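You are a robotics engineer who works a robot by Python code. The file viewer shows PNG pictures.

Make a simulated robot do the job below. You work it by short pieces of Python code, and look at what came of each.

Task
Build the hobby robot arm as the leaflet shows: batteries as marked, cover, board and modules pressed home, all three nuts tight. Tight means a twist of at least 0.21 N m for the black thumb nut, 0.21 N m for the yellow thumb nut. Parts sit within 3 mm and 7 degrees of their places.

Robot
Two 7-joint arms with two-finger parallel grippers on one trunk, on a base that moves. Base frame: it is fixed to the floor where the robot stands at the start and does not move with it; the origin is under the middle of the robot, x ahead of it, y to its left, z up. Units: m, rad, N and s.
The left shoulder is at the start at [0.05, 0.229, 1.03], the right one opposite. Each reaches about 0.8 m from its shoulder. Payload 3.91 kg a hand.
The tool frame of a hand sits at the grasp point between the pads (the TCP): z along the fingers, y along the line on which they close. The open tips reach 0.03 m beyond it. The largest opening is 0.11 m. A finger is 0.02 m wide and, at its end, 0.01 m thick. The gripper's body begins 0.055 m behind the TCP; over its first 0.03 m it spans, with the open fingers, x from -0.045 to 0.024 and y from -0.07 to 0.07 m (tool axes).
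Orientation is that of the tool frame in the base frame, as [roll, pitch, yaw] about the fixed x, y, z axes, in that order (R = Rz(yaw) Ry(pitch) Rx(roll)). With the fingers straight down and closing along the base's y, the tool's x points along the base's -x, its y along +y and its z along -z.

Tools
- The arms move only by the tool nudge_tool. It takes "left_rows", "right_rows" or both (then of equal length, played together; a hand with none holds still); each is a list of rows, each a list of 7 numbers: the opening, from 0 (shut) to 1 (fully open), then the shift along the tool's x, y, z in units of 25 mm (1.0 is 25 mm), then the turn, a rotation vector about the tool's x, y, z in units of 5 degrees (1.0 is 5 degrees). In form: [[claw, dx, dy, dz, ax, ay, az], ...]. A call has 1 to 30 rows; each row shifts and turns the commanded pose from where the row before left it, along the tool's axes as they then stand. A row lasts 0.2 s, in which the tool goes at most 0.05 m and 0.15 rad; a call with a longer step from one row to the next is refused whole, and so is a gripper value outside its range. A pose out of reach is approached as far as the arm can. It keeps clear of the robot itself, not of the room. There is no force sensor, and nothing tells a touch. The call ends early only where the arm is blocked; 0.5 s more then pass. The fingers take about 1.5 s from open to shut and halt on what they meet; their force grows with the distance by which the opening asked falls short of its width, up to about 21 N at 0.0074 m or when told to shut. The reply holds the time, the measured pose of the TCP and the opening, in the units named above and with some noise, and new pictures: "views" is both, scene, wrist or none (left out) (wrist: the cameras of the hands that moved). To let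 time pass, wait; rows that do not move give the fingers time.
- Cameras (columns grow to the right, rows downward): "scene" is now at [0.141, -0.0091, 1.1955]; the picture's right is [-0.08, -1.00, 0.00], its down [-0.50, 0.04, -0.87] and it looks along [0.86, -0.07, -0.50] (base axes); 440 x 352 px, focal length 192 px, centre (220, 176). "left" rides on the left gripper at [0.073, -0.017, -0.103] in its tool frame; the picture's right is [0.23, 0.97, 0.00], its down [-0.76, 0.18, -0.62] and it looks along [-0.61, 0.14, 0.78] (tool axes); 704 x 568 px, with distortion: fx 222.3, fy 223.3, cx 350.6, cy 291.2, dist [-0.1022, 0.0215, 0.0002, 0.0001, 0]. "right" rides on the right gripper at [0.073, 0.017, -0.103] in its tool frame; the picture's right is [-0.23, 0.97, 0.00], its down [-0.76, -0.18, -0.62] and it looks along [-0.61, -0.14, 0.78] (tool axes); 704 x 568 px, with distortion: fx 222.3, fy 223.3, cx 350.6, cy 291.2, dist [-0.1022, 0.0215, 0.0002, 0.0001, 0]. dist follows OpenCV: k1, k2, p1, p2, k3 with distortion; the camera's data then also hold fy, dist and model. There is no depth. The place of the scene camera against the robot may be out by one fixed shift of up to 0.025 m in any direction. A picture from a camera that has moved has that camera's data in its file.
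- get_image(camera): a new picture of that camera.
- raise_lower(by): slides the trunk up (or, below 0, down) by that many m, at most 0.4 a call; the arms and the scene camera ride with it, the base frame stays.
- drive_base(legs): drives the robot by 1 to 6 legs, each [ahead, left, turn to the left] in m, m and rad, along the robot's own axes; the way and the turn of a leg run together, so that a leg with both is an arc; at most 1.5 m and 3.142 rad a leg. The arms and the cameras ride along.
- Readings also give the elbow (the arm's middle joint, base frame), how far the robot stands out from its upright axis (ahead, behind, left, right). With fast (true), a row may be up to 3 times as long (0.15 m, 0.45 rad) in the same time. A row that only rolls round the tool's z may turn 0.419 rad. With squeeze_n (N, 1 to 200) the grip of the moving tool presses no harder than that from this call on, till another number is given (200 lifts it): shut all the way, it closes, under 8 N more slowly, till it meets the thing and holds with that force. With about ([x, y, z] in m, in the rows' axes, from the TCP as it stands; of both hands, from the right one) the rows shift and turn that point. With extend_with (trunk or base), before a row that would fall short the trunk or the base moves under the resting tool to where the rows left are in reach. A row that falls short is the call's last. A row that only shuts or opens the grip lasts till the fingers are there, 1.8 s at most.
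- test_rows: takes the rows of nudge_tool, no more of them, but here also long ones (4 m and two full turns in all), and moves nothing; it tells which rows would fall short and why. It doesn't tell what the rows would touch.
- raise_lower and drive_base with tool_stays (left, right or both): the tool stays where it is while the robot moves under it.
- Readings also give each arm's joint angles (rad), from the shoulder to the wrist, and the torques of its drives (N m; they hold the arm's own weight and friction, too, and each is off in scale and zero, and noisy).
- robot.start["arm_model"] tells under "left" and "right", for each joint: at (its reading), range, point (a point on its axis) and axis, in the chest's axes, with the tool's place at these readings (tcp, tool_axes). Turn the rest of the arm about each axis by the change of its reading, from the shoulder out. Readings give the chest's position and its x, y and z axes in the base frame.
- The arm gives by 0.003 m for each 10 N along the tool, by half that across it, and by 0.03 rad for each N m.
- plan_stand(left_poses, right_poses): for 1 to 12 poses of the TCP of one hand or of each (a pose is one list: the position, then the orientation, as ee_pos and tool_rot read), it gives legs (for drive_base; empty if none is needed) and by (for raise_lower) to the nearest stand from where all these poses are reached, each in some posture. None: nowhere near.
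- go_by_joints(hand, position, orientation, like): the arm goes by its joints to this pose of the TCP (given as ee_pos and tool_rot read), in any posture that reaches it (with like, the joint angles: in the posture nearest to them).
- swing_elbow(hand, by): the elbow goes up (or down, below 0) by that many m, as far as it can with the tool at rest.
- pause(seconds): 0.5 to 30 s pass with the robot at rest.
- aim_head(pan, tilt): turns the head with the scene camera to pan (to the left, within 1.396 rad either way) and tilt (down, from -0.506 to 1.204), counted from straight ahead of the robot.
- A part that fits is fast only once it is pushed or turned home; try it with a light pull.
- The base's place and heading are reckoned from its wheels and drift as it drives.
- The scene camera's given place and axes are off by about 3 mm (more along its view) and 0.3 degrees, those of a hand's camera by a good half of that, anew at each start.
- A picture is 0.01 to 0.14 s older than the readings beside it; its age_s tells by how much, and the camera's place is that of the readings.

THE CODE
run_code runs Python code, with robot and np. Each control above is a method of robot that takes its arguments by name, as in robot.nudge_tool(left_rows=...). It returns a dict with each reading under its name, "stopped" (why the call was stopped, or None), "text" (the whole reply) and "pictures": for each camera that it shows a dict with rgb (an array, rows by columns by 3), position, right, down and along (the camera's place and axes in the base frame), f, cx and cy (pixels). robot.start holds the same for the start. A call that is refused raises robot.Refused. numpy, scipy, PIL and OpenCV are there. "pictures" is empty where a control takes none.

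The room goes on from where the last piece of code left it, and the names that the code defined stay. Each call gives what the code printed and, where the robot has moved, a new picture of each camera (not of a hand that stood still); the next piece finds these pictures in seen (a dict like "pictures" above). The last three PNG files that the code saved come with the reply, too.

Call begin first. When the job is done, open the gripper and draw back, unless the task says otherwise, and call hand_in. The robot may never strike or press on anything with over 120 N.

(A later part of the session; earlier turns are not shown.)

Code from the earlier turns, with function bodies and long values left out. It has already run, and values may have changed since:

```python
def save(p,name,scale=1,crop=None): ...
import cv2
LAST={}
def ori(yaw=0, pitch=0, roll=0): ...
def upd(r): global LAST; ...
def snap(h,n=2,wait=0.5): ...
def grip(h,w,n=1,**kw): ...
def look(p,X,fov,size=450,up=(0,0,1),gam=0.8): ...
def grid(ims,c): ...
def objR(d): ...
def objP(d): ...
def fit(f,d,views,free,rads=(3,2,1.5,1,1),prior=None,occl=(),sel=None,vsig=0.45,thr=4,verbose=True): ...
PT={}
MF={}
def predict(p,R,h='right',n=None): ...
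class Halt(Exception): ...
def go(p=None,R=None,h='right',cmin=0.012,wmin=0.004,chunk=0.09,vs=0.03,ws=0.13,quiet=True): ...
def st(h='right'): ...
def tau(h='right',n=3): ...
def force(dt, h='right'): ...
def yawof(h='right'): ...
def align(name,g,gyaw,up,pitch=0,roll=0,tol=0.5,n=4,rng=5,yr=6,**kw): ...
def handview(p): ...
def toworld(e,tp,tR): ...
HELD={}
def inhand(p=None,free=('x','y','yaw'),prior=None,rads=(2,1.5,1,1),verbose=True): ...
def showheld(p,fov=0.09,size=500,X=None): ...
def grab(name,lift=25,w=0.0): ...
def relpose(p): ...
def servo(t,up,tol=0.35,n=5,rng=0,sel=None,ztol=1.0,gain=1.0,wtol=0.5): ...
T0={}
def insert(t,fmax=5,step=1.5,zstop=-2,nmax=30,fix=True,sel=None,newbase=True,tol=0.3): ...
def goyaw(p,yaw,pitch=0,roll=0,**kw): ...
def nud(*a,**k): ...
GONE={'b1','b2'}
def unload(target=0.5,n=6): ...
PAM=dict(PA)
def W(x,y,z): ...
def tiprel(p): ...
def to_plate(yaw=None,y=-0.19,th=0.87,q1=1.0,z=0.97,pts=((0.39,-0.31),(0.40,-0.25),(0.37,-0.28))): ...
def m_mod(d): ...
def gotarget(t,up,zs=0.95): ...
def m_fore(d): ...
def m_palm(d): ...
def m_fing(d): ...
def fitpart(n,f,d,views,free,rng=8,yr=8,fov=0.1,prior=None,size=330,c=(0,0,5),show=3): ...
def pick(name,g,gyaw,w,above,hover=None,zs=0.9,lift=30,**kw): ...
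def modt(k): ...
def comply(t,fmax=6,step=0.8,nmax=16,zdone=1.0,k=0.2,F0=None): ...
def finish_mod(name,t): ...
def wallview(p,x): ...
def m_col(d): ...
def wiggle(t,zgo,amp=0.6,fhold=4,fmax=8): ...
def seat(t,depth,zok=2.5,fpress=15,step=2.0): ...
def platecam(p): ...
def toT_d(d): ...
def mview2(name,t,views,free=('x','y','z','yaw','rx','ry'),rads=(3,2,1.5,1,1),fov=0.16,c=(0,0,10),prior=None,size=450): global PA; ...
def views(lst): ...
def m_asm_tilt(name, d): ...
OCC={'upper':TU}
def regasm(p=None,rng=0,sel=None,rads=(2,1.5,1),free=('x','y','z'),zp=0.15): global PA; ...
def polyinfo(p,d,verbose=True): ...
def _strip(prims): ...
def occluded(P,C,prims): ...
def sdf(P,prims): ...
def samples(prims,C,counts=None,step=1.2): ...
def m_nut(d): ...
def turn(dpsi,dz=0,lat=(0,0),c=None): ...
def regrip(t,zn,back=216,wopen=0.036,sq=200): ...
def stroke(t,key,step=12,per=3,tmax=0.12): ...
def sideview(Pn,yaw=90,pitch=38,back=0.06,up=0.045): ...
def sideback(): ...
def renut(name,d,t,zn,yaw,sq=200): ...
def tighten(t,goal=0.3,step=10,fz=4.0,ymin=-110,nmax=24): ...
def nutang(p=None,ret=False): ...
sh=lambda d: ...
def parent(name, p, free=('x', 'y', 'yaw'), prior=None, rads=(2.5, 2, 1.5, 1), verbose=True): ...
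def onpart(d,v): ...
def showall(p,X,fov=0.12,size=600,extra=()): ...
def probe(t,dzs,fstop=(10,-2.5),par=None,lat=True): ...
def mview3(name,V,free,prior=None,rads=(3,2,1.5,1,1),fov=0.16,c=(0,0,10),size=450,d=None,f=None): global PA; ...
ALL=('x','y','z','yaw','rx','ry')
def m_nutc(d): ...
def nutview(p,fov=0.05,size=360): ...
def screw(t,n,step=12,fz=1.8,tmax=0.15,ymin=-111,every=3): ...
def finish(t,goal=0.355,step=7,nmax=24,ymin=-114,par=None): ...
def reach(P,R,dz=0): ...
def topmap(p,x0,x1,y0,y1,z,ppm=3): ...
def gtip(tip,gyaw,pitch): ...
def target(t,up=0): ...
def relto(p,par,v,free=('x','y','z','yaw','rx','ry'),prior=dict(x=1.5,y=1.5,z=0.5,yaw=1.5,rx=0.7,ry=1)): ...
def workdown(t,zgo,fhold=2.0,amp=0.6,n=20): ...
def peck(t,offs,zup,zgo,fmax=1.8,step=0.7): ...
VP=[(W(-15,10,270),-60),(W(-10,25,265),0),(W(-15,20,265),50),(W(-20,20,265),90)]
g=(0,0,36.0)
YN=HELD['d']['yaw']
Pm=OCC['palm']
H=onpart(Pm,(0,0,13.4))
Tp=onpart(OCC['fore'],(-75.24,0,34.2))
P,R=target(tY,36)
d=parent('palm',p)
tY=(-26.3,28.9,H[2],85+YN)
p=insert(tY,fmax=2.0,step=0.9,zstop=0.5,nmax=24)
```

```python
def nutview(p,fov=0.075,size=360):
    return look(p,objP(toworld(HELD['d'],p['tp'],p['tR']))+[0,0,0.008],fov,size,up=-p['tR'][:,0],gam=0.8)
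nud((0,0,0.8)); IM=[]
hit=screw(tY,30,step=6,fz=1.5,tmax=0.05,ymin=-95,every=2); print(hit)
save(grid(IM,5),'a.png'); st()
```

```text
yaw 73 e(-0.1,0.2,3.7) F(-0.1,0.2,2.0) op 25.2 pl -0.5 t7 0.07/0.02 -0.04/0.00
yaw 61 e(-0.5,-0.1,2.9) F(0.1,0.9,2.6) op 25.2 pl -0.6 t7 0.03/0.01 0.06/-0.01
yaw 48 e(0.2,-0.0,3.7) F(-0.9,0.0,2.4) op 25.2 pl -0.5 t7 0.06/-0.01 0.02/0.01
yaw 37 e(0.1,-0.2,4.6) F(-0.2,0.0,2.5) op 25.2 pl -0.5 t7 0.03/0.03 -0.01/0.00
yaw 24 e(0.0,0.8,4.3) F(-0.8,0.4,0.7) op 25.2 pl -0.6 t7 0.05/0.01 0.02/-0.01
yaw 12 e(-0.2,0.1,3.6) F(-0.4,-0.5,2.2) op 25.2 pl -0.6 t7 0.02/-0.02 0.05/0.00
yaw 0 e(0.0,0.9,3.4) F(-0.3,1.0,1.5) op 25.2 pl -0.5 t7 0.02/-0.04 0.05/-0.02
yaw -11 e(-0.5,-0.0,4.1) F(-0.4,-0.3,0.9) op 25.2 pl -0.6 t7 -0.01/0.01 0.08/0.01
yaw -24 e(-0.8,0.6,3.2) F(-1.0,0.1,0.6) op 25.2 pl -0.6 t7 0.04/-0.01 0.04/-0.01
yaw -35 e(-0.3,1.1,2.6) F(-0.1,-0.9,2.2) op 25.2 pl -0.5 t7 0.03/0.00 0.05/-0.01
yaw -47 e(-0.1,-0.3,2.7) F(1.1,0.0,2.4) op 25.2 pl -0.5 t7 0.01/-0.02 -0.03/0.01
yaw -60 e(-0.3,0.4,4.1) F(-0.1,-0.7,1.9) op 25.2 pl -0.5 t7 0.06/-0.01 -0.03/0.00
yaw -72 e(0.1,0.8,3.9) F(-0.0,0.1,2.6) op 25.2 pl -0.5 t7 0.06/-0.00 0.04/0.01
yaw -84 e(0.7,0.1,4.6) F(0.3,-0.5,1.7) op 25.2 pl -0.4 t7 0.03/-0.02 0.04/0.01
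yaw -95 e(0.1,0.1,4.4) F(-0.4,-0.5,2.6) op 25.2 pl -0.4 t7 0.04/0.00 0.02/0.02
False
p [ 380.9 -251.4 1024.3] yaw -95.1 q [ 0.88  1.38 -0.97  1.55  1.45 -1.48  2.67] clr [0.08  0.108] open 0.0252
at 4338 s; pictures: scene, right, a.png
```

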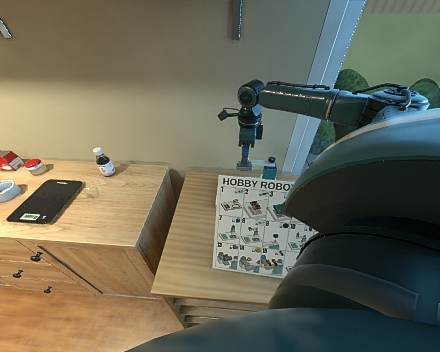

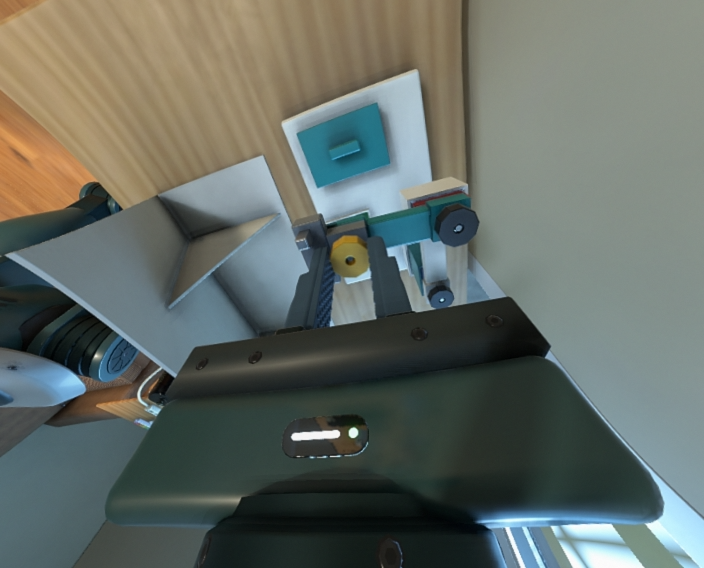

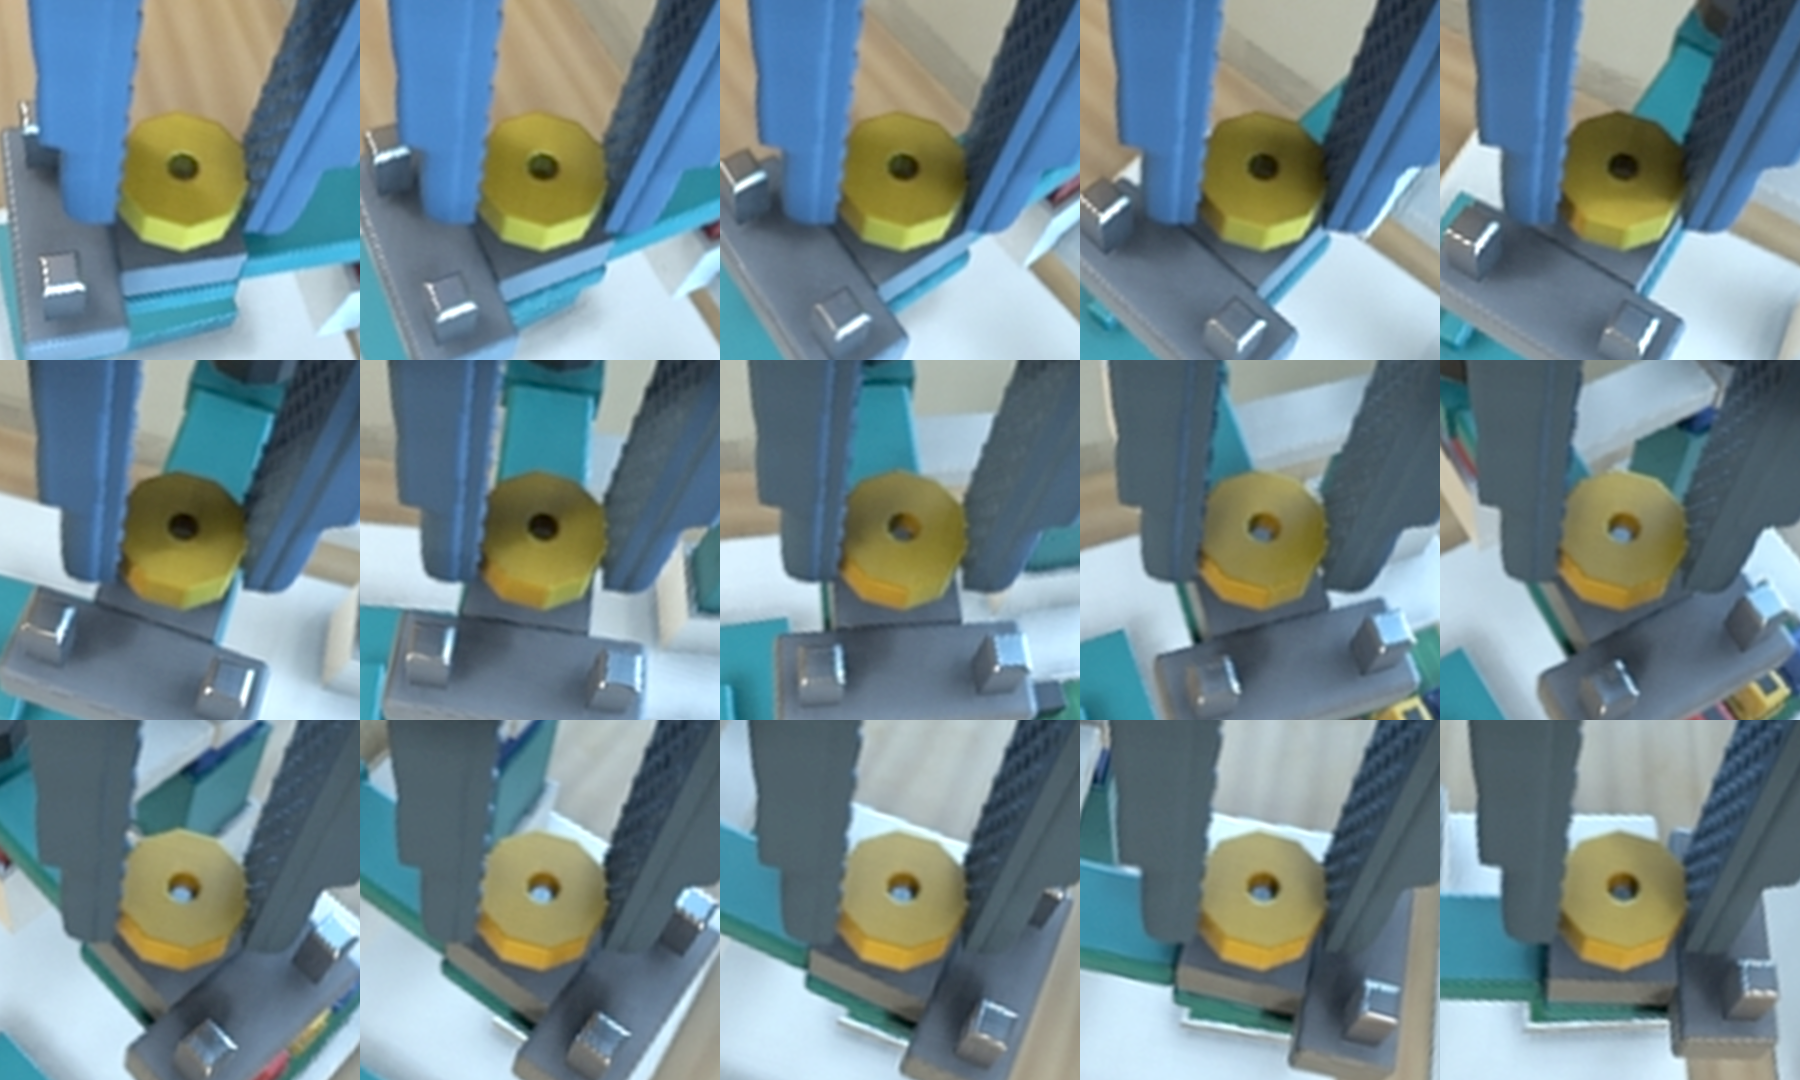

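```python
def regripY(t,zn,yaw=84.5,wopen=0.035,lift=15):
    F=unload(0.0); grip('right',wopen); upd(robot.pause(seconds=0.5)); nud((0,0,lift),vs=0.005)
    back=yaw-yawof(); k=int(np.ceil(abs(back)/72))
    for i in range(k): turn(back/k)
    t2=(t[0],t[1],t[2],yaw-PAM['yaw']+HELD['d']['yaw'])
    p=servo(t2,zn+lift,gain=0.7,n=3,tol=0.6,ztol=1.5)
    nud((0,0,-(lift-2)),vs=0.005); p=servo(t2,zn,gain=0.7,n=4,tol=0.45,ztol=0.7)
    d=fit(MF[HELD['n']],dict(HELD['d']),[handview(p)],['x','y'],rads=(3,2,1.5,1),prior=dict(x=3,y=2),verbose=False)
    nud((0,0,0.8)); nud((0,0,-0.8)); T0['t']=tau(n=4)
    grip('right',0.0,squeeze_n=200); upd(robot.pause(seconds=1.0))
    F,M=force(tau(n=3)-T0['t']); print('nut seen at',round(d['x'],1),round(d['y'],1),'closed',LAST['right_opening'],'F',np.round(F,1))
ref=IM[10]; IM=[]; zn=4.5
for k in range(2):
    regripY(tY,zn); zn-=0.4
    hit=screw(tY,15,step=12,fz=1.5,tmax=0.05,ymin=-95.5,every=3)
    if hit: break
save(grid([ref]+IM,6),'a.png'); st()
```

```text
rel [-26.72  28.46 197.63  90.1    0.09  -0.29] err [0.43 0.44 1.37] it 2 res 0.29 n 2437
rel [-26.65  28.32 183.46  90.01   0.25  -0.32] err [0.36 0.58 0.54] it 3 res 0.29 n 2449
nut seen at -2.1 1.4 closed 0.0249 F [ 0.  -0.5 -0.6]
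yaw 48 e(-0.0,-0.9,4.1) F(-1.1,-0.5,1.8) op 24.9 pl -0.5 t7 0.04/0.00 0.05/0.00 0.00/-0.01
yaw 12 e(-0.5,-0.2,4.1) F(-1.6,1.3,-0.1) op 24.9 pl -0.5 t7 0.05/-0.03 0.05/-0.02 0.04/-0.04
yaw -24 e(-1.1,-0.0,2.6) F(-1.4,0.1,0.3) op 25.4 pl -0.6 t7 0.04/-0.03 0.03/-0.05 0.03/-0.01
yaw -60 e(-0.0,1.2,3.2) F(-2.3,-1.0,1.1) op 25.5 pl -0.6 t7 0.02/0.01 0.04/-0.01 0.04/-0.02
yaw -96 e(0.4,0.3,3.6) F(-0.5,-0.2,2.7) op 25.5 pl -0.4 t7 0.05/0.03 0.04/0.00 0.05/0.02
rel [-26.54  28.69 197.58  90.21   0.27  -0.16] err [0.24 0.2  1.02] it 1 res 0.27 n 2461
rel [-25.81  29.54 183.33  90.18   0.21   0.42] err [-0.5  -0.64  0.27] it 3 res 0.3 n 2457
nut seen at -1.0 1.0 closed 0.0252 F [ 0.6 -0.4 -0.5]
yaw 49 e(-0.2,-0.9,3.8) F(-1.0,-0.3,1.3) op 25.2 pl -0.6 t7 0.04/-0.01 -0.01/-0.01 0.02/0.01
yaw 13 e(-0.3,-0.4,3.2) F(-0.6,0.3,0.4) op 25.2 pl -0.6 t7 0.06/0.01 0.02/-0.03 -0.06/-0.02
yaw -23 e(0.4,1.0,3.1) F(-1.3,0.9,0.2) op 25.2 pl -0.7 t7 0.06/0.00 0.02/-0.02 0.03/-0.04
yaw -59 e(-0.3,0.9,1.8) F(-0.6,-0.9,1.3) op 25.1 pl -0.5 t7 0.03/0.00 0.04/-0.00 0.02/-0.01
yaw -95 e(0.7,-0.3,3.6) F(-0.3,-0.7,2.2) op 25.1 pl -0.4 t7 0.05/0.00 0.04/-0.01 0.02/-0.01
p [ 380.  -250.9 1024.2] yaw -95.3 q [ 0.86  1.38 -0.96  1.55  1.45 -1.48  2.67] clr [0.081 0.107] open 0.0251
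at 4460 s; pictures: scene
```

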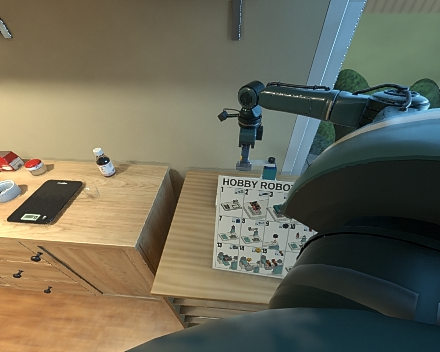

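```python
def crop(v,s=110):
    im=v['rgb']; c=im.shape[0]//2; return cv2.resize(im[c-s//2-12:c+s//2-12,c-s//2:c+s//2],(400,400),interpolation=cv2.INTER_CUBIC)
save(grid([crop(ref),crop(IM[3]),crop(IM[8])],3),'a.png'); save(grid(IM,5),'b.png')
```

```text
at 4460 s; pictures: a.png, b.png
```

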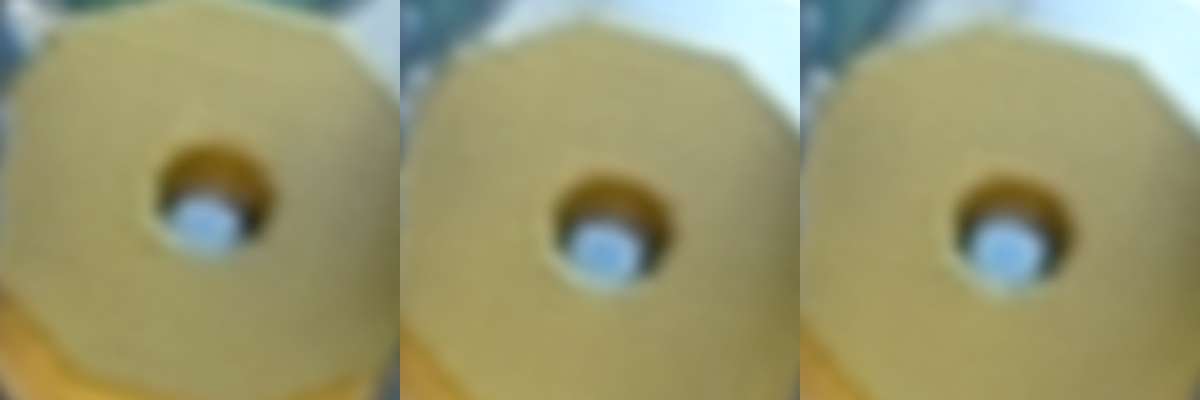

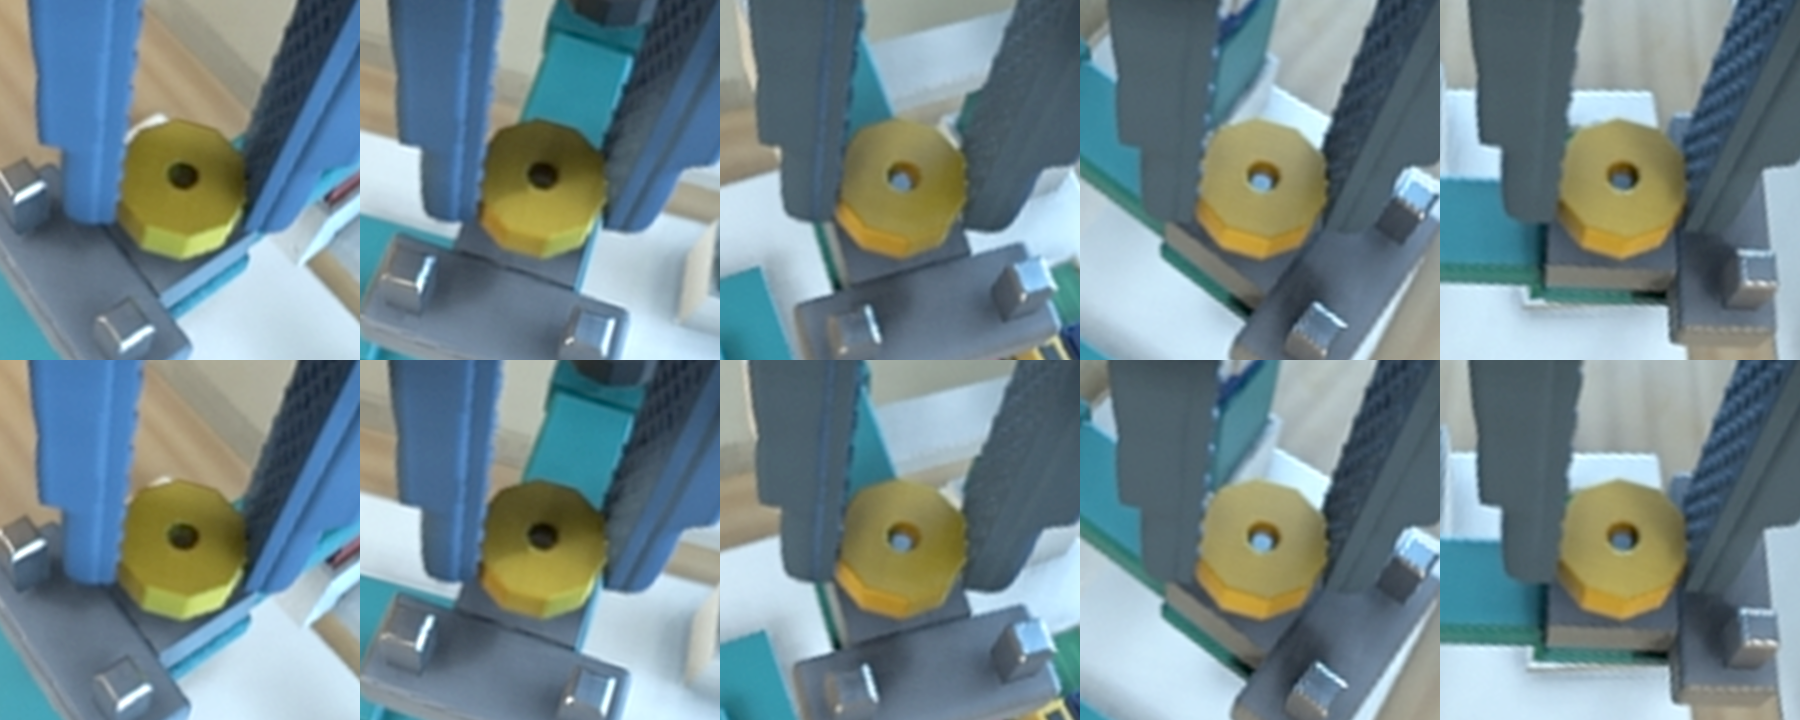

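```python
YD=dict(HELD['d'])
def seenut(p,znut,t):
    # nut in the hand frame, its height taken from the known feed
    d=dict(YD); HELD['d']=d; d['z']=YD['z']-(relpose(p)[2]-t[2]-znut); best=None
    for x0,y0 in((0,0),(-2,0),(2,0),(0,1.5),(0,-1.5)):
        e=fit(MF['nuty'],dict(d,x=x0,y=y0-0.3),[handview(p)],['x','y','yaw'],rads=(2,1.5,1,1),prior=dict(x=3,y=2,yaw=6),verbose=False)
        if best is None or e['_n']/(e['_res']+0.15)>best['_n']/(best['_res']+0.15): best=e
    HELD['d']=dict(YD); return best
def regripY(t,zn,yaw=84.5,wopen=0.035,lift=15):
    F=unload(0.0); grip('right',wopen); upd(robot.pause(seconds=0.5)); nud((0,0,lift),vs=0.005); HELD['d']=dict(YD)
    back=yaw-yawof(); k=int(np.ceil(abs(back)/72))
    for i in range(k): turn(back/k)
    t2=[t[0],t[1],t[2],yaw-PAM['yaw']+HELD['d']['yaw']]
    p=servo(t2,zn+lift,gain=0.7,n=2,tol=0.6,ztol=1.5)
    nud((0,0,-(lift-2)),vs=0.005); p=servo(t2,zn,gain=0.7,n=3,tol=0.5,ztol=0.7)
    d=seenut(p,zn,t); HELD['d']=d; c=relpose(p); HELD['d']=dict(YD); print('nut at',np.round(c[:2],1),'in hand',round(d['x'],1),round(d['y'],1),'n',d['_n'],'res',round(d['_res'],2))
    t2[0],t2[1]=np.clip(c[0],t[0]-2,t[0]+2),np.clip(c[1],t[1]-2.5,t[1]+2.5); p=servo(t2,zn,gain=0.6,n=4,tol=0.4,ztol=0.7)
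    nud((0,0,0.8)); nud((0,0,-0.8)); T0['t']=tau(n=4)
    grip('right',0.0,squeeze_n=200); upd(robot.pause(seconds=1.0))
    p=regasm(); d=seenut(p,zn,t); HELD['d']=dict(YD,x=d['x'],z=d['z'],yaw=d['yaw'])
    F,M=force(tau(n=3)-T0['t']); print('closed',LAST['right_opening'],'in hand',round(d['x'],1),round(d['y'],1),round(d['z'],1),'F',np.round(F,1))
    return (t2[0],t2[1],t[2],t2[3])
IM=[]; zn=2.7
for k in range(3):
    t2=regripY(tY,zn); zn-=0.4
    hit=screw(t2,15,step=12,fz=1.2,tmax=0.05,ymin=-95.5,every=3)
    if hit: break
save(grid(IM,5),'a.png'); st()
```

```text
rel [-25.67  28.99 197.76  89.82   0.09   0.08] err [-0.63 -0.08 -0.57] it 1 res 0.3 n 2430
rel [-26.62  29.09 181.97  89.84   0.11   0.11] err [ 0.31 -0.19  0.22] it 2 res 0.29 n 2481
nut at [-28.3  26.9] in hand -1.9 1.2 n 114 res 0.15
rel [-28.39  27.51 182.61  89.75   0.04   0.15] err [ 0.13 -0.57 -0.42] it 3 res 0.33 n 2458
closed 0.0255 in hand 0.5 -0.1 -35.4 F [0.2 0.1 0.3]
yaw 48 e(-0.9,-0.3,2.3) F(0.0,-1.3,1.6) op 25.5 pl -0.6 t7 0.03/-0.00 -0.02/0.02 0.03/0.00
yaw 13 e(0.2,0.4,2.1) F(-0.4,-0.5,1.5) op 25.5 pl -0.6 t7 0.01/-0.02 -0.02/0.01 0.03/-0.03
yaw -24 e(0.2,0.7,2.7) F(0.4,0.0,1.9) op 25.5 pl -0.6 t7 0.07/0.00 0.06/0.01 0.05/-0.01
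yaw -59 e(0.1,0.3,2.1) F(-0.3,-0.8,1.9) op 25.1 pl -0.4 t7 0.05/0.00 0.04/0.00 0.02/0.01
yaw -96 e(0.2,0.8,2.8) F(-0.6,0.1,0.9) op 25.1 pl -0.5 t7 0.00/0.00 0.05/0.00 -0.02/-0.03
rel [-27.1   28.1  197.22  90.45  -0.06   0.1 ] err [ 0.8   0.79 -0.43] it 1 res 0.28 n 2412
rel [-26.32  29.3  181.87  90.44  -0.04   0.12] err [ 0.01 -0.4  -0.07] it 2 res 0.29 n 2436
nut at [-26.6  29.5] in hand 0.6 0.0 n 42 res 0.16
rel [-26.31  29.28 181.91  90.44  -0.04   0.12] err [-0.24  0.2  -0.11] it 0 res 0.29 n 2449
closed 0.0251 in hand -3.6 -0.2 -36.0 F [-0.  -1.1 -0.2]
Traceback (most recent call last):
  File "code189", line 26, in <module>
    hit=screw(t2,15,step=12,fz=1.2,tmax=0.05,ymin=-95.5,every=3)
  File "code161", line 14, in screw
    if np.abs(e[:2]).max()>4: raise Halt('drifted')
                              ^^^^^^^^^^^^^^^^^^^^^
Halt: drifted
at 4548 s; pictures: scene, right
```

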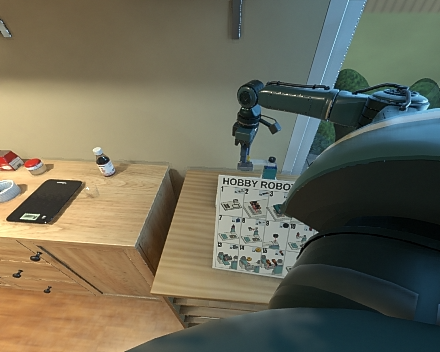

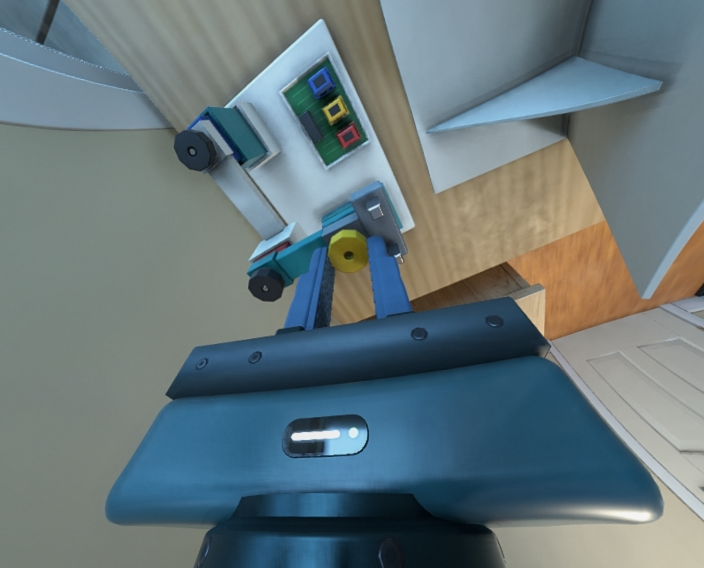

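```python
st(); p=snap('right'); a=nutview(p,0.09,450); print(tau(n=3)[6],np.round(force(tau(n=3)-T0['t'])[0],1))
turn(84.5-yawof()); print(LAST['right_joint torques'][6])
unload(0.0); grip('right',0.036); upd(robot.pause(seconds=0.5)); HELD.clear(); nud((0,0,45),vs=0.005)
V=views(VP[::-1])
OCC['nuty']=dict(sh(PT['nuty']),x=-27.5,y=26,z=181,yaw=90,rx=-2,ry=0)
ims=mview3('palm',V,ALL,c=(-10,0,12),fov=0.1,rads=(6,5,4,3,2,1.5,1,1),prior=dict(rx=1.5,ry=1.5))
ims2=mview3('fore',V,ALL,c=(-40,0,10),fov=0.17,rads=(5,4,3,2,1.5,1,1),prior=dict(rx=1,ry=1))
H=onpart(OCC['palm'],(0,0,15)); OCC['nuty'].update(x=H[0],y=H[1],z=H[2])
ims3=mview3('nuty',V,('x','y','z','yaw'),c=(0,0,8),fov=0.07,rads=(4,3,2,1.5,1,1))
Pm=OCC['palm']; print('nut in palm frame',objR(Pm).T@(objP(OCC['nuty'])-objP(Pm))*1e3)
save(grid([a]+ims[:3]+ims3,4),'a.png')
```

```text
p [ 380.3 -251.  1023.3] yaw 72.6 q [ 0.88  1.38 -0.97  1.56  1.45 -1.48 -0.25] clr [0.076 0.101] open 0.0251
-0.016666666666666666 [-0.3 -0.6 -0.1]
-0.08
palm on plate: x=-28.64(0.10) y=25.81(0.13) z=164.69(0.32) yaw=-3.50(0.12) rx=-0.70(0.31) ry=-0.95(0.25) n 1399 res 0.31
fore on plate: x=45.97(0.18) y=21.83(0.15) z=158.81(0.38) yaw=-3.49(0.12) rx=-3.31(0.59) ry=-0.78(0.42) n 853 res 0.38
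nuty on plate: x=-28.30(0.11) y=26.05(0.11) z=180.20(0.32) yaw=88.87(1.51) n 419 res 0.24
nut in palm frame [ 0.5855  0.0683 15.5007]
at 4563 s; pictures: scene, right, a.png
```

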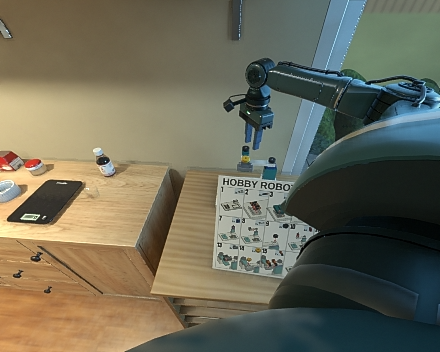

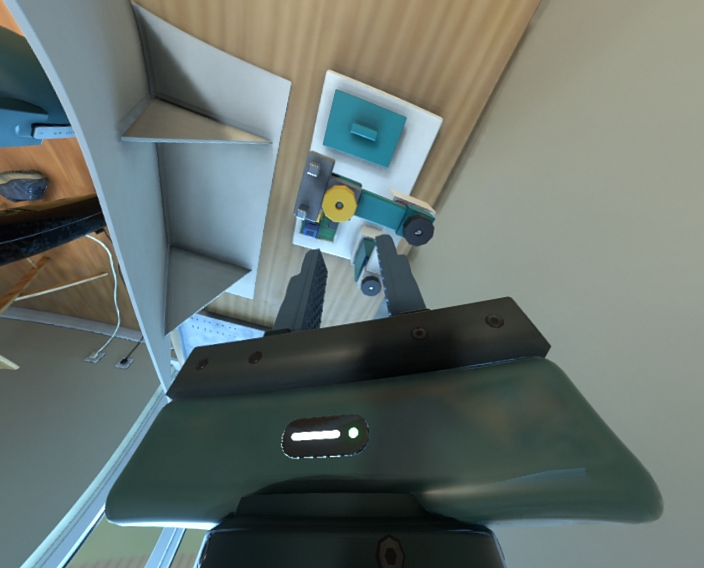

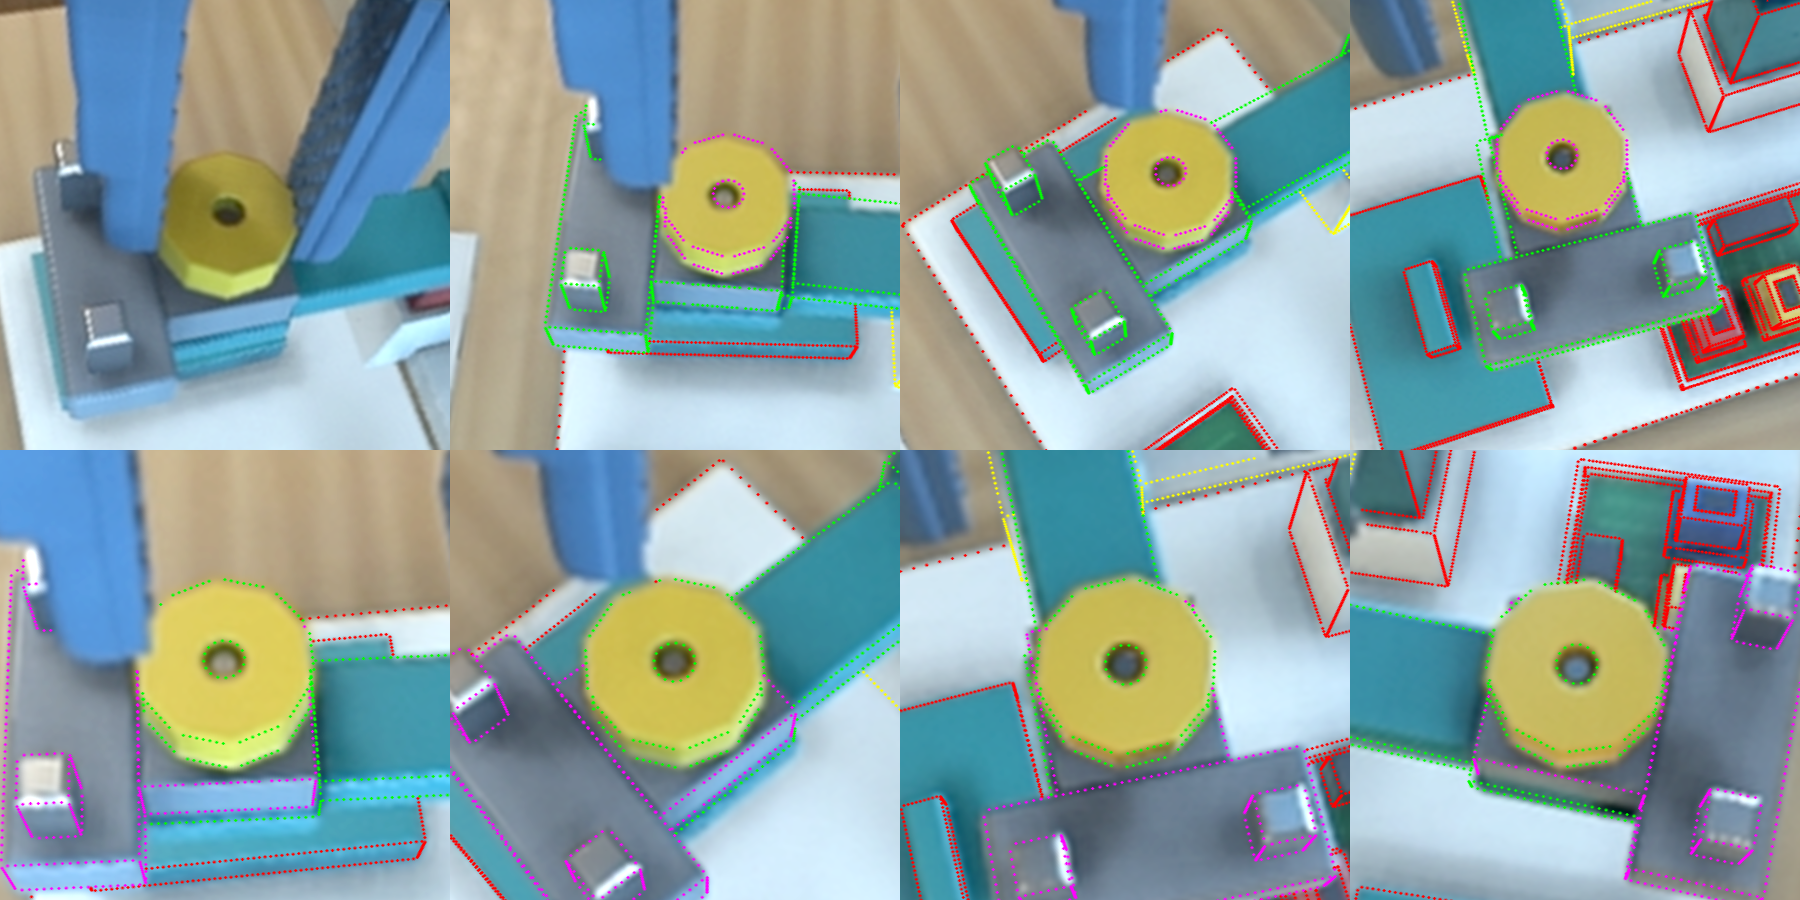

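```python
OCC.pop('nuty'); tY=(-28.3,26.05,178.1,0); HELD['n']='nuty'; HELD['d']=dict(YD)
def regripY(t,zn,yaw=86,wopen=0.036,lift=15,fresh=False):
    if not fresh:
        F=unload(0.0); grip('right',wopen); upd(robot.pause(seconds=0.5)); nud((0,0,lift),vs=0.005); HELD['d']=dict(YD)
        back=yaw-yawof(); k=int(np.ceil(abs(back)/72))
        for i in range(k): turn(back/k)
    t2=[t[0],t[1],t[2],yaw-PAM['yaw']+HELD['d']['yaw']]
    if fresh:
        P,R=target(t2,zn+lift); goyaw(P+[0,0,0.03],yaw); go(P,R)
    p=servo(t2,zn+lift,gain=0.7,n=3 if fresh else 2,tol=0.6,ztol=1.5)
    nud((0,0,-(lift-2)),vs=0.005); p=servo(t2,zn,gain=0.7,n=3,tol=0.5,ztol=0.7)
    d=seenut(p,zn,t); HELD['d']=d; c=relpose(p); HELD['d']=dict(YD); print('nut at',np.round(c[:2],1),'in hand',round(d['x'],1),round(d['y'],1),'n',d['_n'],'res',round(d['_res'],2))
    if d['_n']<75: raise Halt('nut not seen well')
    t2[0],t2[1]=c[0],c[1]; p=servo(t2,zn,gain=0.6,n=4,tol=0.4,ztol=0.7)
    nud((0,0,0.8)); nud((0,0,-0.8)); T0['t']=tau(n=4)
    grip('right',0.0,squeeze_n=200); upd(robot.pause(seconds=1.0))
    p=regasm(); d=seenut(p,zn,t); HELD['d']=dict(YD,x=d['x'],z=d['z'],yaw=d['yaw'])
    F,M=force(tau(n=3)-T0['t']); print('closed',LAST['right_opening'],'in hand',round(d['x'],1),round(d['y'],1),round(d['z'],1),'F',np.round(F,1))
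    if abs(d['x'])>2: raise Halt('off centre')
    return (t2[0],t2[1],t[2],t2[3])
IM=[]; zn=2.1; t2=tY
for k in range(3):
    t2=regripY(t2,zn,fresh=(k==0)); zn-=0.4
    hit=screw(t2,15,step=12,fz=1.2,tmax=0.05,ymin=-94,every=3)
    if hit: break
save(grid(IM,5),'a.png'); st()
```

```text
rel [-28.43  26.11 195.43  91.46   0.07   0.18] err [ 0.13 -0.06 -0.23] it 1 res 0.29 n 2449
rel [-28.04  25.97 180.67  91.44   0.06   0.21] err [-0.26  0.08 -0.47] it 1 res 0.32 n 2518
nut at [-28.7  26. ] in hand 0.4 0.4 n 113 res 0.3
rel [-28.09  26.1  180.7   91.45   0.06   0.21] err [-0.58 -0.1  -0.5 ] it 3 res 0.32 n 2505
closed 0.0254 in hand 0.3 -0.2 -34.7 F [0.3 0.4 0.1]
yaw 50 e(-0.0,0.1,2.9) F(0.0,0.0,0.4) op 25.4 pl -0.5 t7 0.05/0.00 0.07/-0.01 0.02/0.00
yaw 14 e(-0.8,-0.8,1.6) F(-1.0,0.2,1.0) op 25.3 pl -0.7 t7 0.02/-0.00 0.02/-0.02 0.03/-0.01
yaw -22 e(-0.5,1.0,1.4) F(0.2,-0.4,1.8) op 25.3 pl -0.6 t7 -0.05/-0.01 -0.05/0.01 0.04/0.01
yaw -58 e(-0.4,0.5,3.7) F(-0.4,-0.2,1.4) op 25.1 pl -0.5 t7 0.05/0.02 0.00/0.01 0.03/-0.01
yaw -94 e(1.1,0.7,3.1) F(-0.5,-0.4,2.2) op 25.1 pl -0.5 t7 0.05/-0.00 0.04/0.00 0.05/-0.00
rel [-28.46  26.55 194.14  91.68   0.17   0.11] err [-0.22 -0.56  0.66] it 1 res 0.3 n 2431
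rel [-28.38  25.61 180.26  91.75   0.13   0.07] err [-0.29  0.38 -0.46] it 2 res 0.31 n 2483
nut at [-29.4  25.5] in hand 0.2 0.8 n 111 res 0.23
rel [-29.4   25.33 179.45  91.73   0.12   0.07] err [-0.03  0.17  0.35] it 1 res 0.27 n 2487
closed 0.0254 in hand 0.1 -0.2 -35.4 F [ 0.5  0.2 -0.2]
yaw 50 e(-0.7,0.4,2.6) F(0.1,0.7,1.6) op 25.4 pl -0.4 t7 -0.01/-0.02 0.04/0.00 0.04/0.01
yaw 14 e(-0.9,0.3,2.8) F(0.1,1.6,1.0) op 25.4 pl -0.6 t7 0.04/-0.01 0.04/-0.02 0.06/-0.01
yaw -22 e(-0.2,0.9,3.2) F(1.0,1.1,1.0) op 25.4 pl -0.6 t7 -0.04/0.00 0.05/0.00 0.00/-0.03
yaw -58 e(-0.2,0.7,3.0) F(0.8,0.7,1.1) op 25.4 pl -0.6 t7 0.05/-0.01 0.04/0.01 0.02/-0.01
yaw -94 e(0.4,0.9,2.0) F(1.4,1.6,1.0) op 25.1 pl -0.5 t7 0.02/0.00 -0.05/0.02 0.03/-0.01
rel [-29.16  25.75 194.24  91.75   0.12   0.08] err [-0.27 -0.25  0.16] it 1 res 0.3 n 2453
rel [-28.95  25.38 179.32  91.75   0.11   0.09] err [-0.47  0.12  0.08] it 2 res 0.29 n 2498
nut at [-29.9  25.5] in hand 0.5 0.7 n 117 res 0.32
rel [-29.99  25.14 179.44  91.72   0.08   0.05] err [ 0.08  0.37 -0.04] it 1 res 0.31 n 2458
closed 0.0254 in hand -0.4 -0.3 -36.4 F [ 0.1  0.  -0.1]
yaw 50 e(0.5,-0.3,0.5) F(-0.4,-1.5,1.6) op 25.4 pl -0.5 t7 0.03/-0.02 0.03/0.01 0.03/0.00
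yaw 14 e(-0.7,0.8,1.3) F(-0.7,1.9,0.7) op 25.4 pl -0.6 t7 -0.02/-0.02 0.06/-0.01 0.02/-0.05
yaw -22 e(0.2,0.4,0.8) F(-0.5,-1.3,0.7) op 25.4 pl -0.5 t7 0.05/-0.02 0.04/0.00 -0.03/0.01
yaw -58 e(0.0,1.2,1.8) F(-0.0,-0.1,0.5) op 25.1 pl -0.5 t7 0.05/-0.00 0.05/-0.02 0.03/-0.03
yaw -94 e(0.6,0.6,2.3) F(-1.4,-0.7,1.7) op 25.1 pl -0.4 t7 0.03/-0.01 -0.05/0.01 0.04/0.00
p [ 376.8 -255.2 1021. ] yaw -94.1 q [ 0.78  1.38 -0.88  1.57  1.44 -1.48  2.66] clr [0.078 0.111] open 0.0251
at 4741 s; pictures: scene, right, a.png
```

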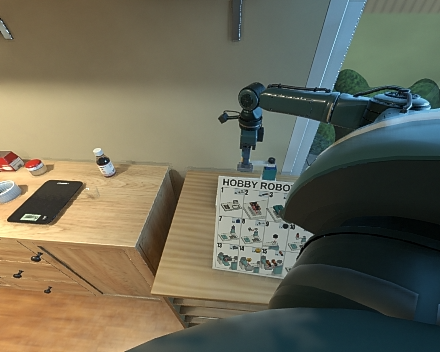

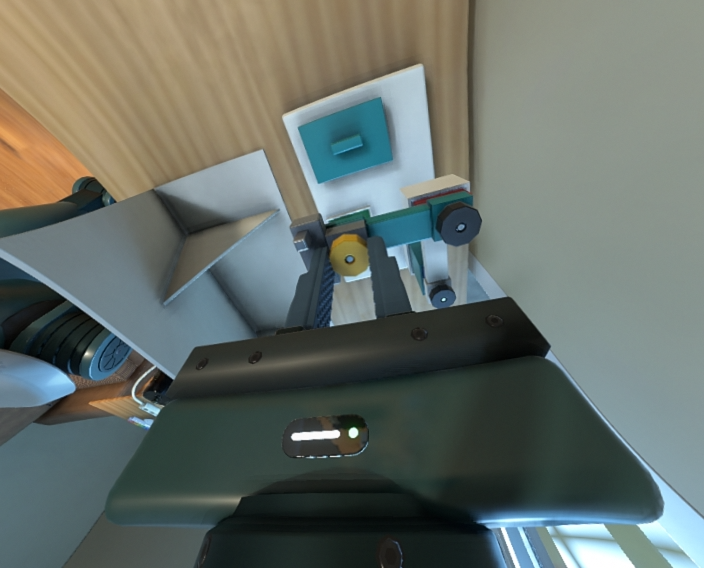

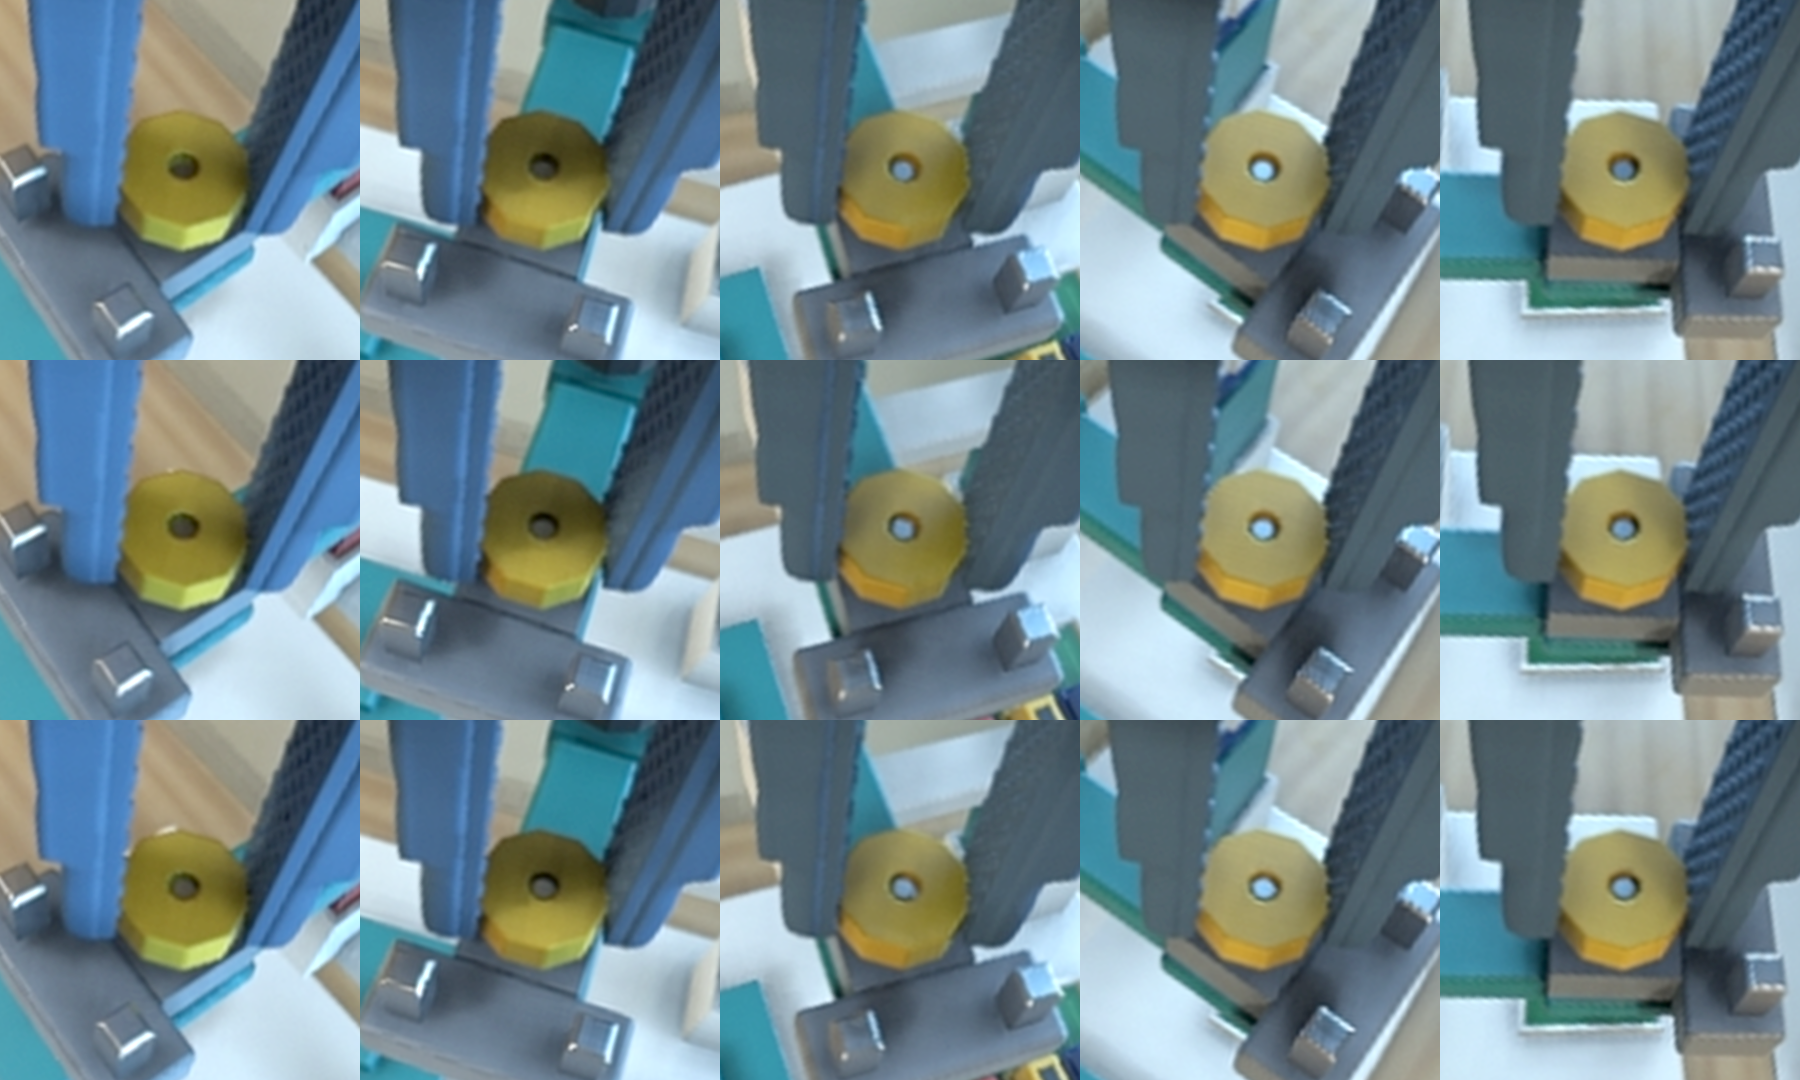

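```python
IM=[]
for k in range(2):
    t2=regripY(t2,zn); zn-=0.4
    hit=screw(t2,15,step=12,fz=1.2,tmax=0.055,ymin=-94,every=3)
    if hit: break
print(hit); save(grid(IM,5),'a.png'); st()
```

```text
rel [-29.56  24.68 195.04  91.62  -0.31   0.07] err [-0.34  0.84 -1.04] it 1 res 0.3 n 2461
rel [-30.16  25.69 178.09  91.59  -0.3    0.11] err [ 0.25 -0.19  0.91] it 2 res 0.29 n 2434
nut at [-30.5  25. ] in hand -0.3 0.0 n 110 res 0.19
rel [-30.21  24.89 178.87  91.62  -0.24   0.06] err [-0.25  0.16  0.13] it 3 res 0.32 n 2457
closed 0.0253 in hand -0.3 -0.3 -35.0 F [ 0.2 -0.  -0.2]
yaw 50 e(0.3,-0.6,1.1) F(-0.8,-1.8,1.9) op 25.3 pl -0.6 t7 0.02/-0.02 0.04/0.00 0.00/0.01
yaw 14 e(-0.3,-0.3,1.5) F(-0.7,0.1,0.6) op 25.3 pl -0.6 t7 0.04/-0.01 0.02/0.00 0.07/-0.00
yaw -22 e(0.2,1.3,1.4) F(-0.5,0.3,0.9) op 25.1 pl -0.6 t7 -0.01/-0.00 0.06/-0.01 0.04/0.03
yaw -58 e(0.1,0.2,1.5) F(0.9,-0.5,1.0) op 25.1 pl -0.6 t7 0.05/0.02 0.03/0.04 0.11/0.06
True
p [ 375.1 -255.8 1019.3] yaw -57.7 q [ 0.87  1.39 -0.98  1.57  1.45 -1.47  2.02] clr [0.076 0.101] open 0.0251
at 4797 s; pictures: scene, right, a.png
```

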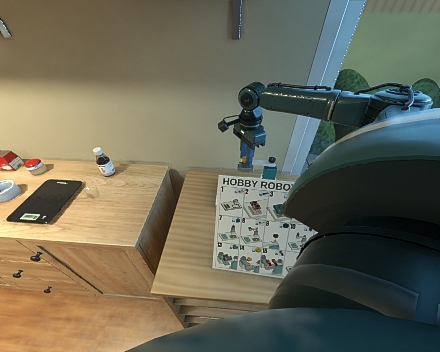

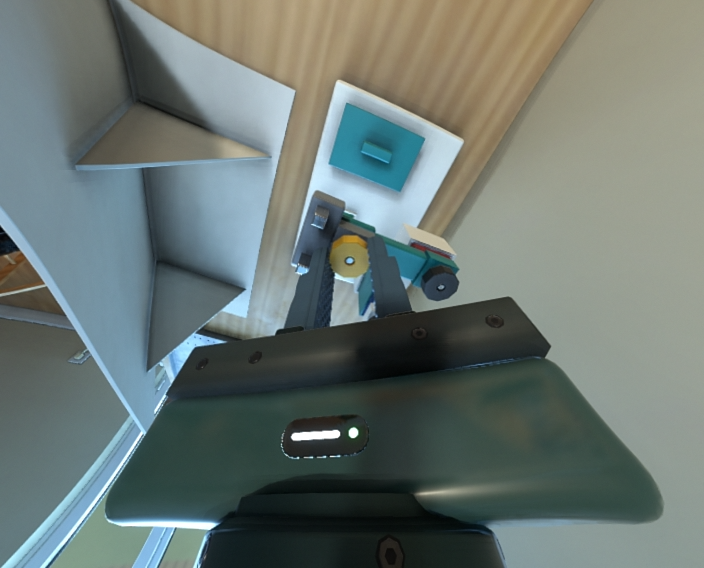

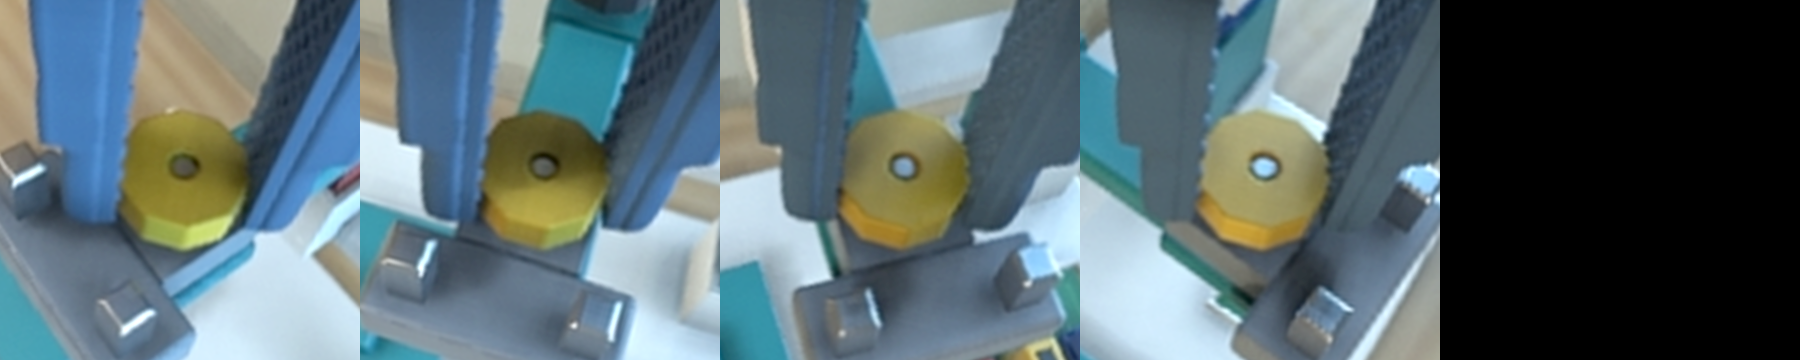

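```python
r=finish(t2,step=7.2,ymin=-94.5,par='palm'); print(r)
turn(0.5)
t2=regripY(t2,0.2,yaw=yawof()+180.0)
r=finish(t2,step=7,ymin=-94.5,par='palm'); print(r,tau(n=3)[6])
p=snap('right'); save(nutview(p,0.1,700),'a.png')
```

```text
start slip 3.3 op 0.0251 t7 0.057
yaw -65.0 t7 0.13 op 25.1 slip 4.8 e(-0.0,0.8,1.9) F(-2.0,-2.1,0.3) plate -0.67 palm yaw -4.6
yaw -72.0 t7 0.08 op 25.1 slip 5.0 e(-0.1,0.7,1.6) F(1.2,-1.2,0.5) plate -0.53 palm yaw -4.3
yaw -79.2 t7 0.21 op 25.1 slip 5.2 e(-0.1,0.9,0.8) F(-0.8,-3.2,1.9) plate -0.63 palm yaw -4.6
yaw -86.4 t7 0.17 op 25.1 slip 4.8 e(0.0,1.1,0.5) F(-0.9,-3.3,2.3) plate -0.47 palm yaw -5.0
yaw -93.5 t7 0.22 op 25.1 slip 5.6 e(1.0,1.0,0.5) F(0.6,-1.1,1.5) plate -0.48 palm yaw -5.5
end of stroke
False
rel [-30.85  24.6  192.9   92.16   0.16   0.22] err [0.39 0.45 0.4 ] it 1 res 0.28 n 2375
rel [-30.39  25.9  177.47  92.15   0.22   0.24] err [-0.08 -0.85  0.83] it 2 res 0.26 n 2463
nut at [-30.8  24.8] in hand -0.7 0.1 n 108 res 0.18
rel [-30.51  24.9  178.28  92.17   0.17   0.2 ] err [-0.31 -0.07  0.02] it 0 res 0.29 n 2461
closed 0.0252 in hand 0.9 -0.3 -35.7 F [-0.1 -0.5  0. ]
start slip 8.1 op 0.0252 t7 -0.007
yaw 80.0 t7 0.23 op 25.2 slip 8.8 e(0.7,1.1,0.5) F(-1.9,-3.3,1.0) plate -0.63 palm yaw -4.1
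yaw 72.7 t7 0.18 op 25.2 slip 5.3 e(1.1,1.6,0.9) F(0.5,-2.2,-0.0) plate -0.66 palm yaw -4.5
yaw 65.9 t7 0.26 op 25.2 slip -8.1 e(1.2,1.3,0.5) F(0.5,-2.4,1.5) plate -0.70 palm yaw -5.9
yaw 59.0 t7 0.19 op 25.2 slip 7.7 e(0.5,0.9,0.6) F(1.5,-3.0,1.7) plate -0.60 palm yaw -5.2
yaw 52.1 t7 0.31 op 25.2 slip 5.9 e(0.6,0.6,0.7) F(-1.9,-4.7,0.7) plate -0.66 palm yaw -5.7
yaw 45.2 t7 0.32 op 25.2 slip 6.4 e(0.8,0.6,0.6) F(0.3,-3.0,1.5) plate -0.65 palm yaw -5.9
yaw 38.1 t7 0.33 op 25.2 slip 8.4 e(0.8,0.4,0.2) F(-2.1,-4.6,1.8) plate -0.61 palm yaw -6.3
yaw 31.1 t7 0.32 op 25.2 slip 5.9 e(-0.0,0.8,0.4) F(0.4,-3.4,0.7) plate -0.71 palm yaw -6.5
yaw 23.9 t7 0.37 op 25.2 slip 6.7 e(0.4,1.0,0.3) F(-1.2,-3.4,1.3) plate -0.75 palm yaw -7.0
yaw 17.0 t7 0.37 op 25.2 slip 7.8 e(0.3,1.8,0.3) F(0.8,-2.0,1.6) plate -0.61 palm yaw -7.3
yaw 10.1 t7 0.44 op 25.3 slip 6.7 e(-0.3,1.4,0.8) F(0.8,-1.9,0.4) plate -0.78 palm yaw -7.6
True 0.32666666666666666
at 4836 s; pictures: scene, right, a.png
```

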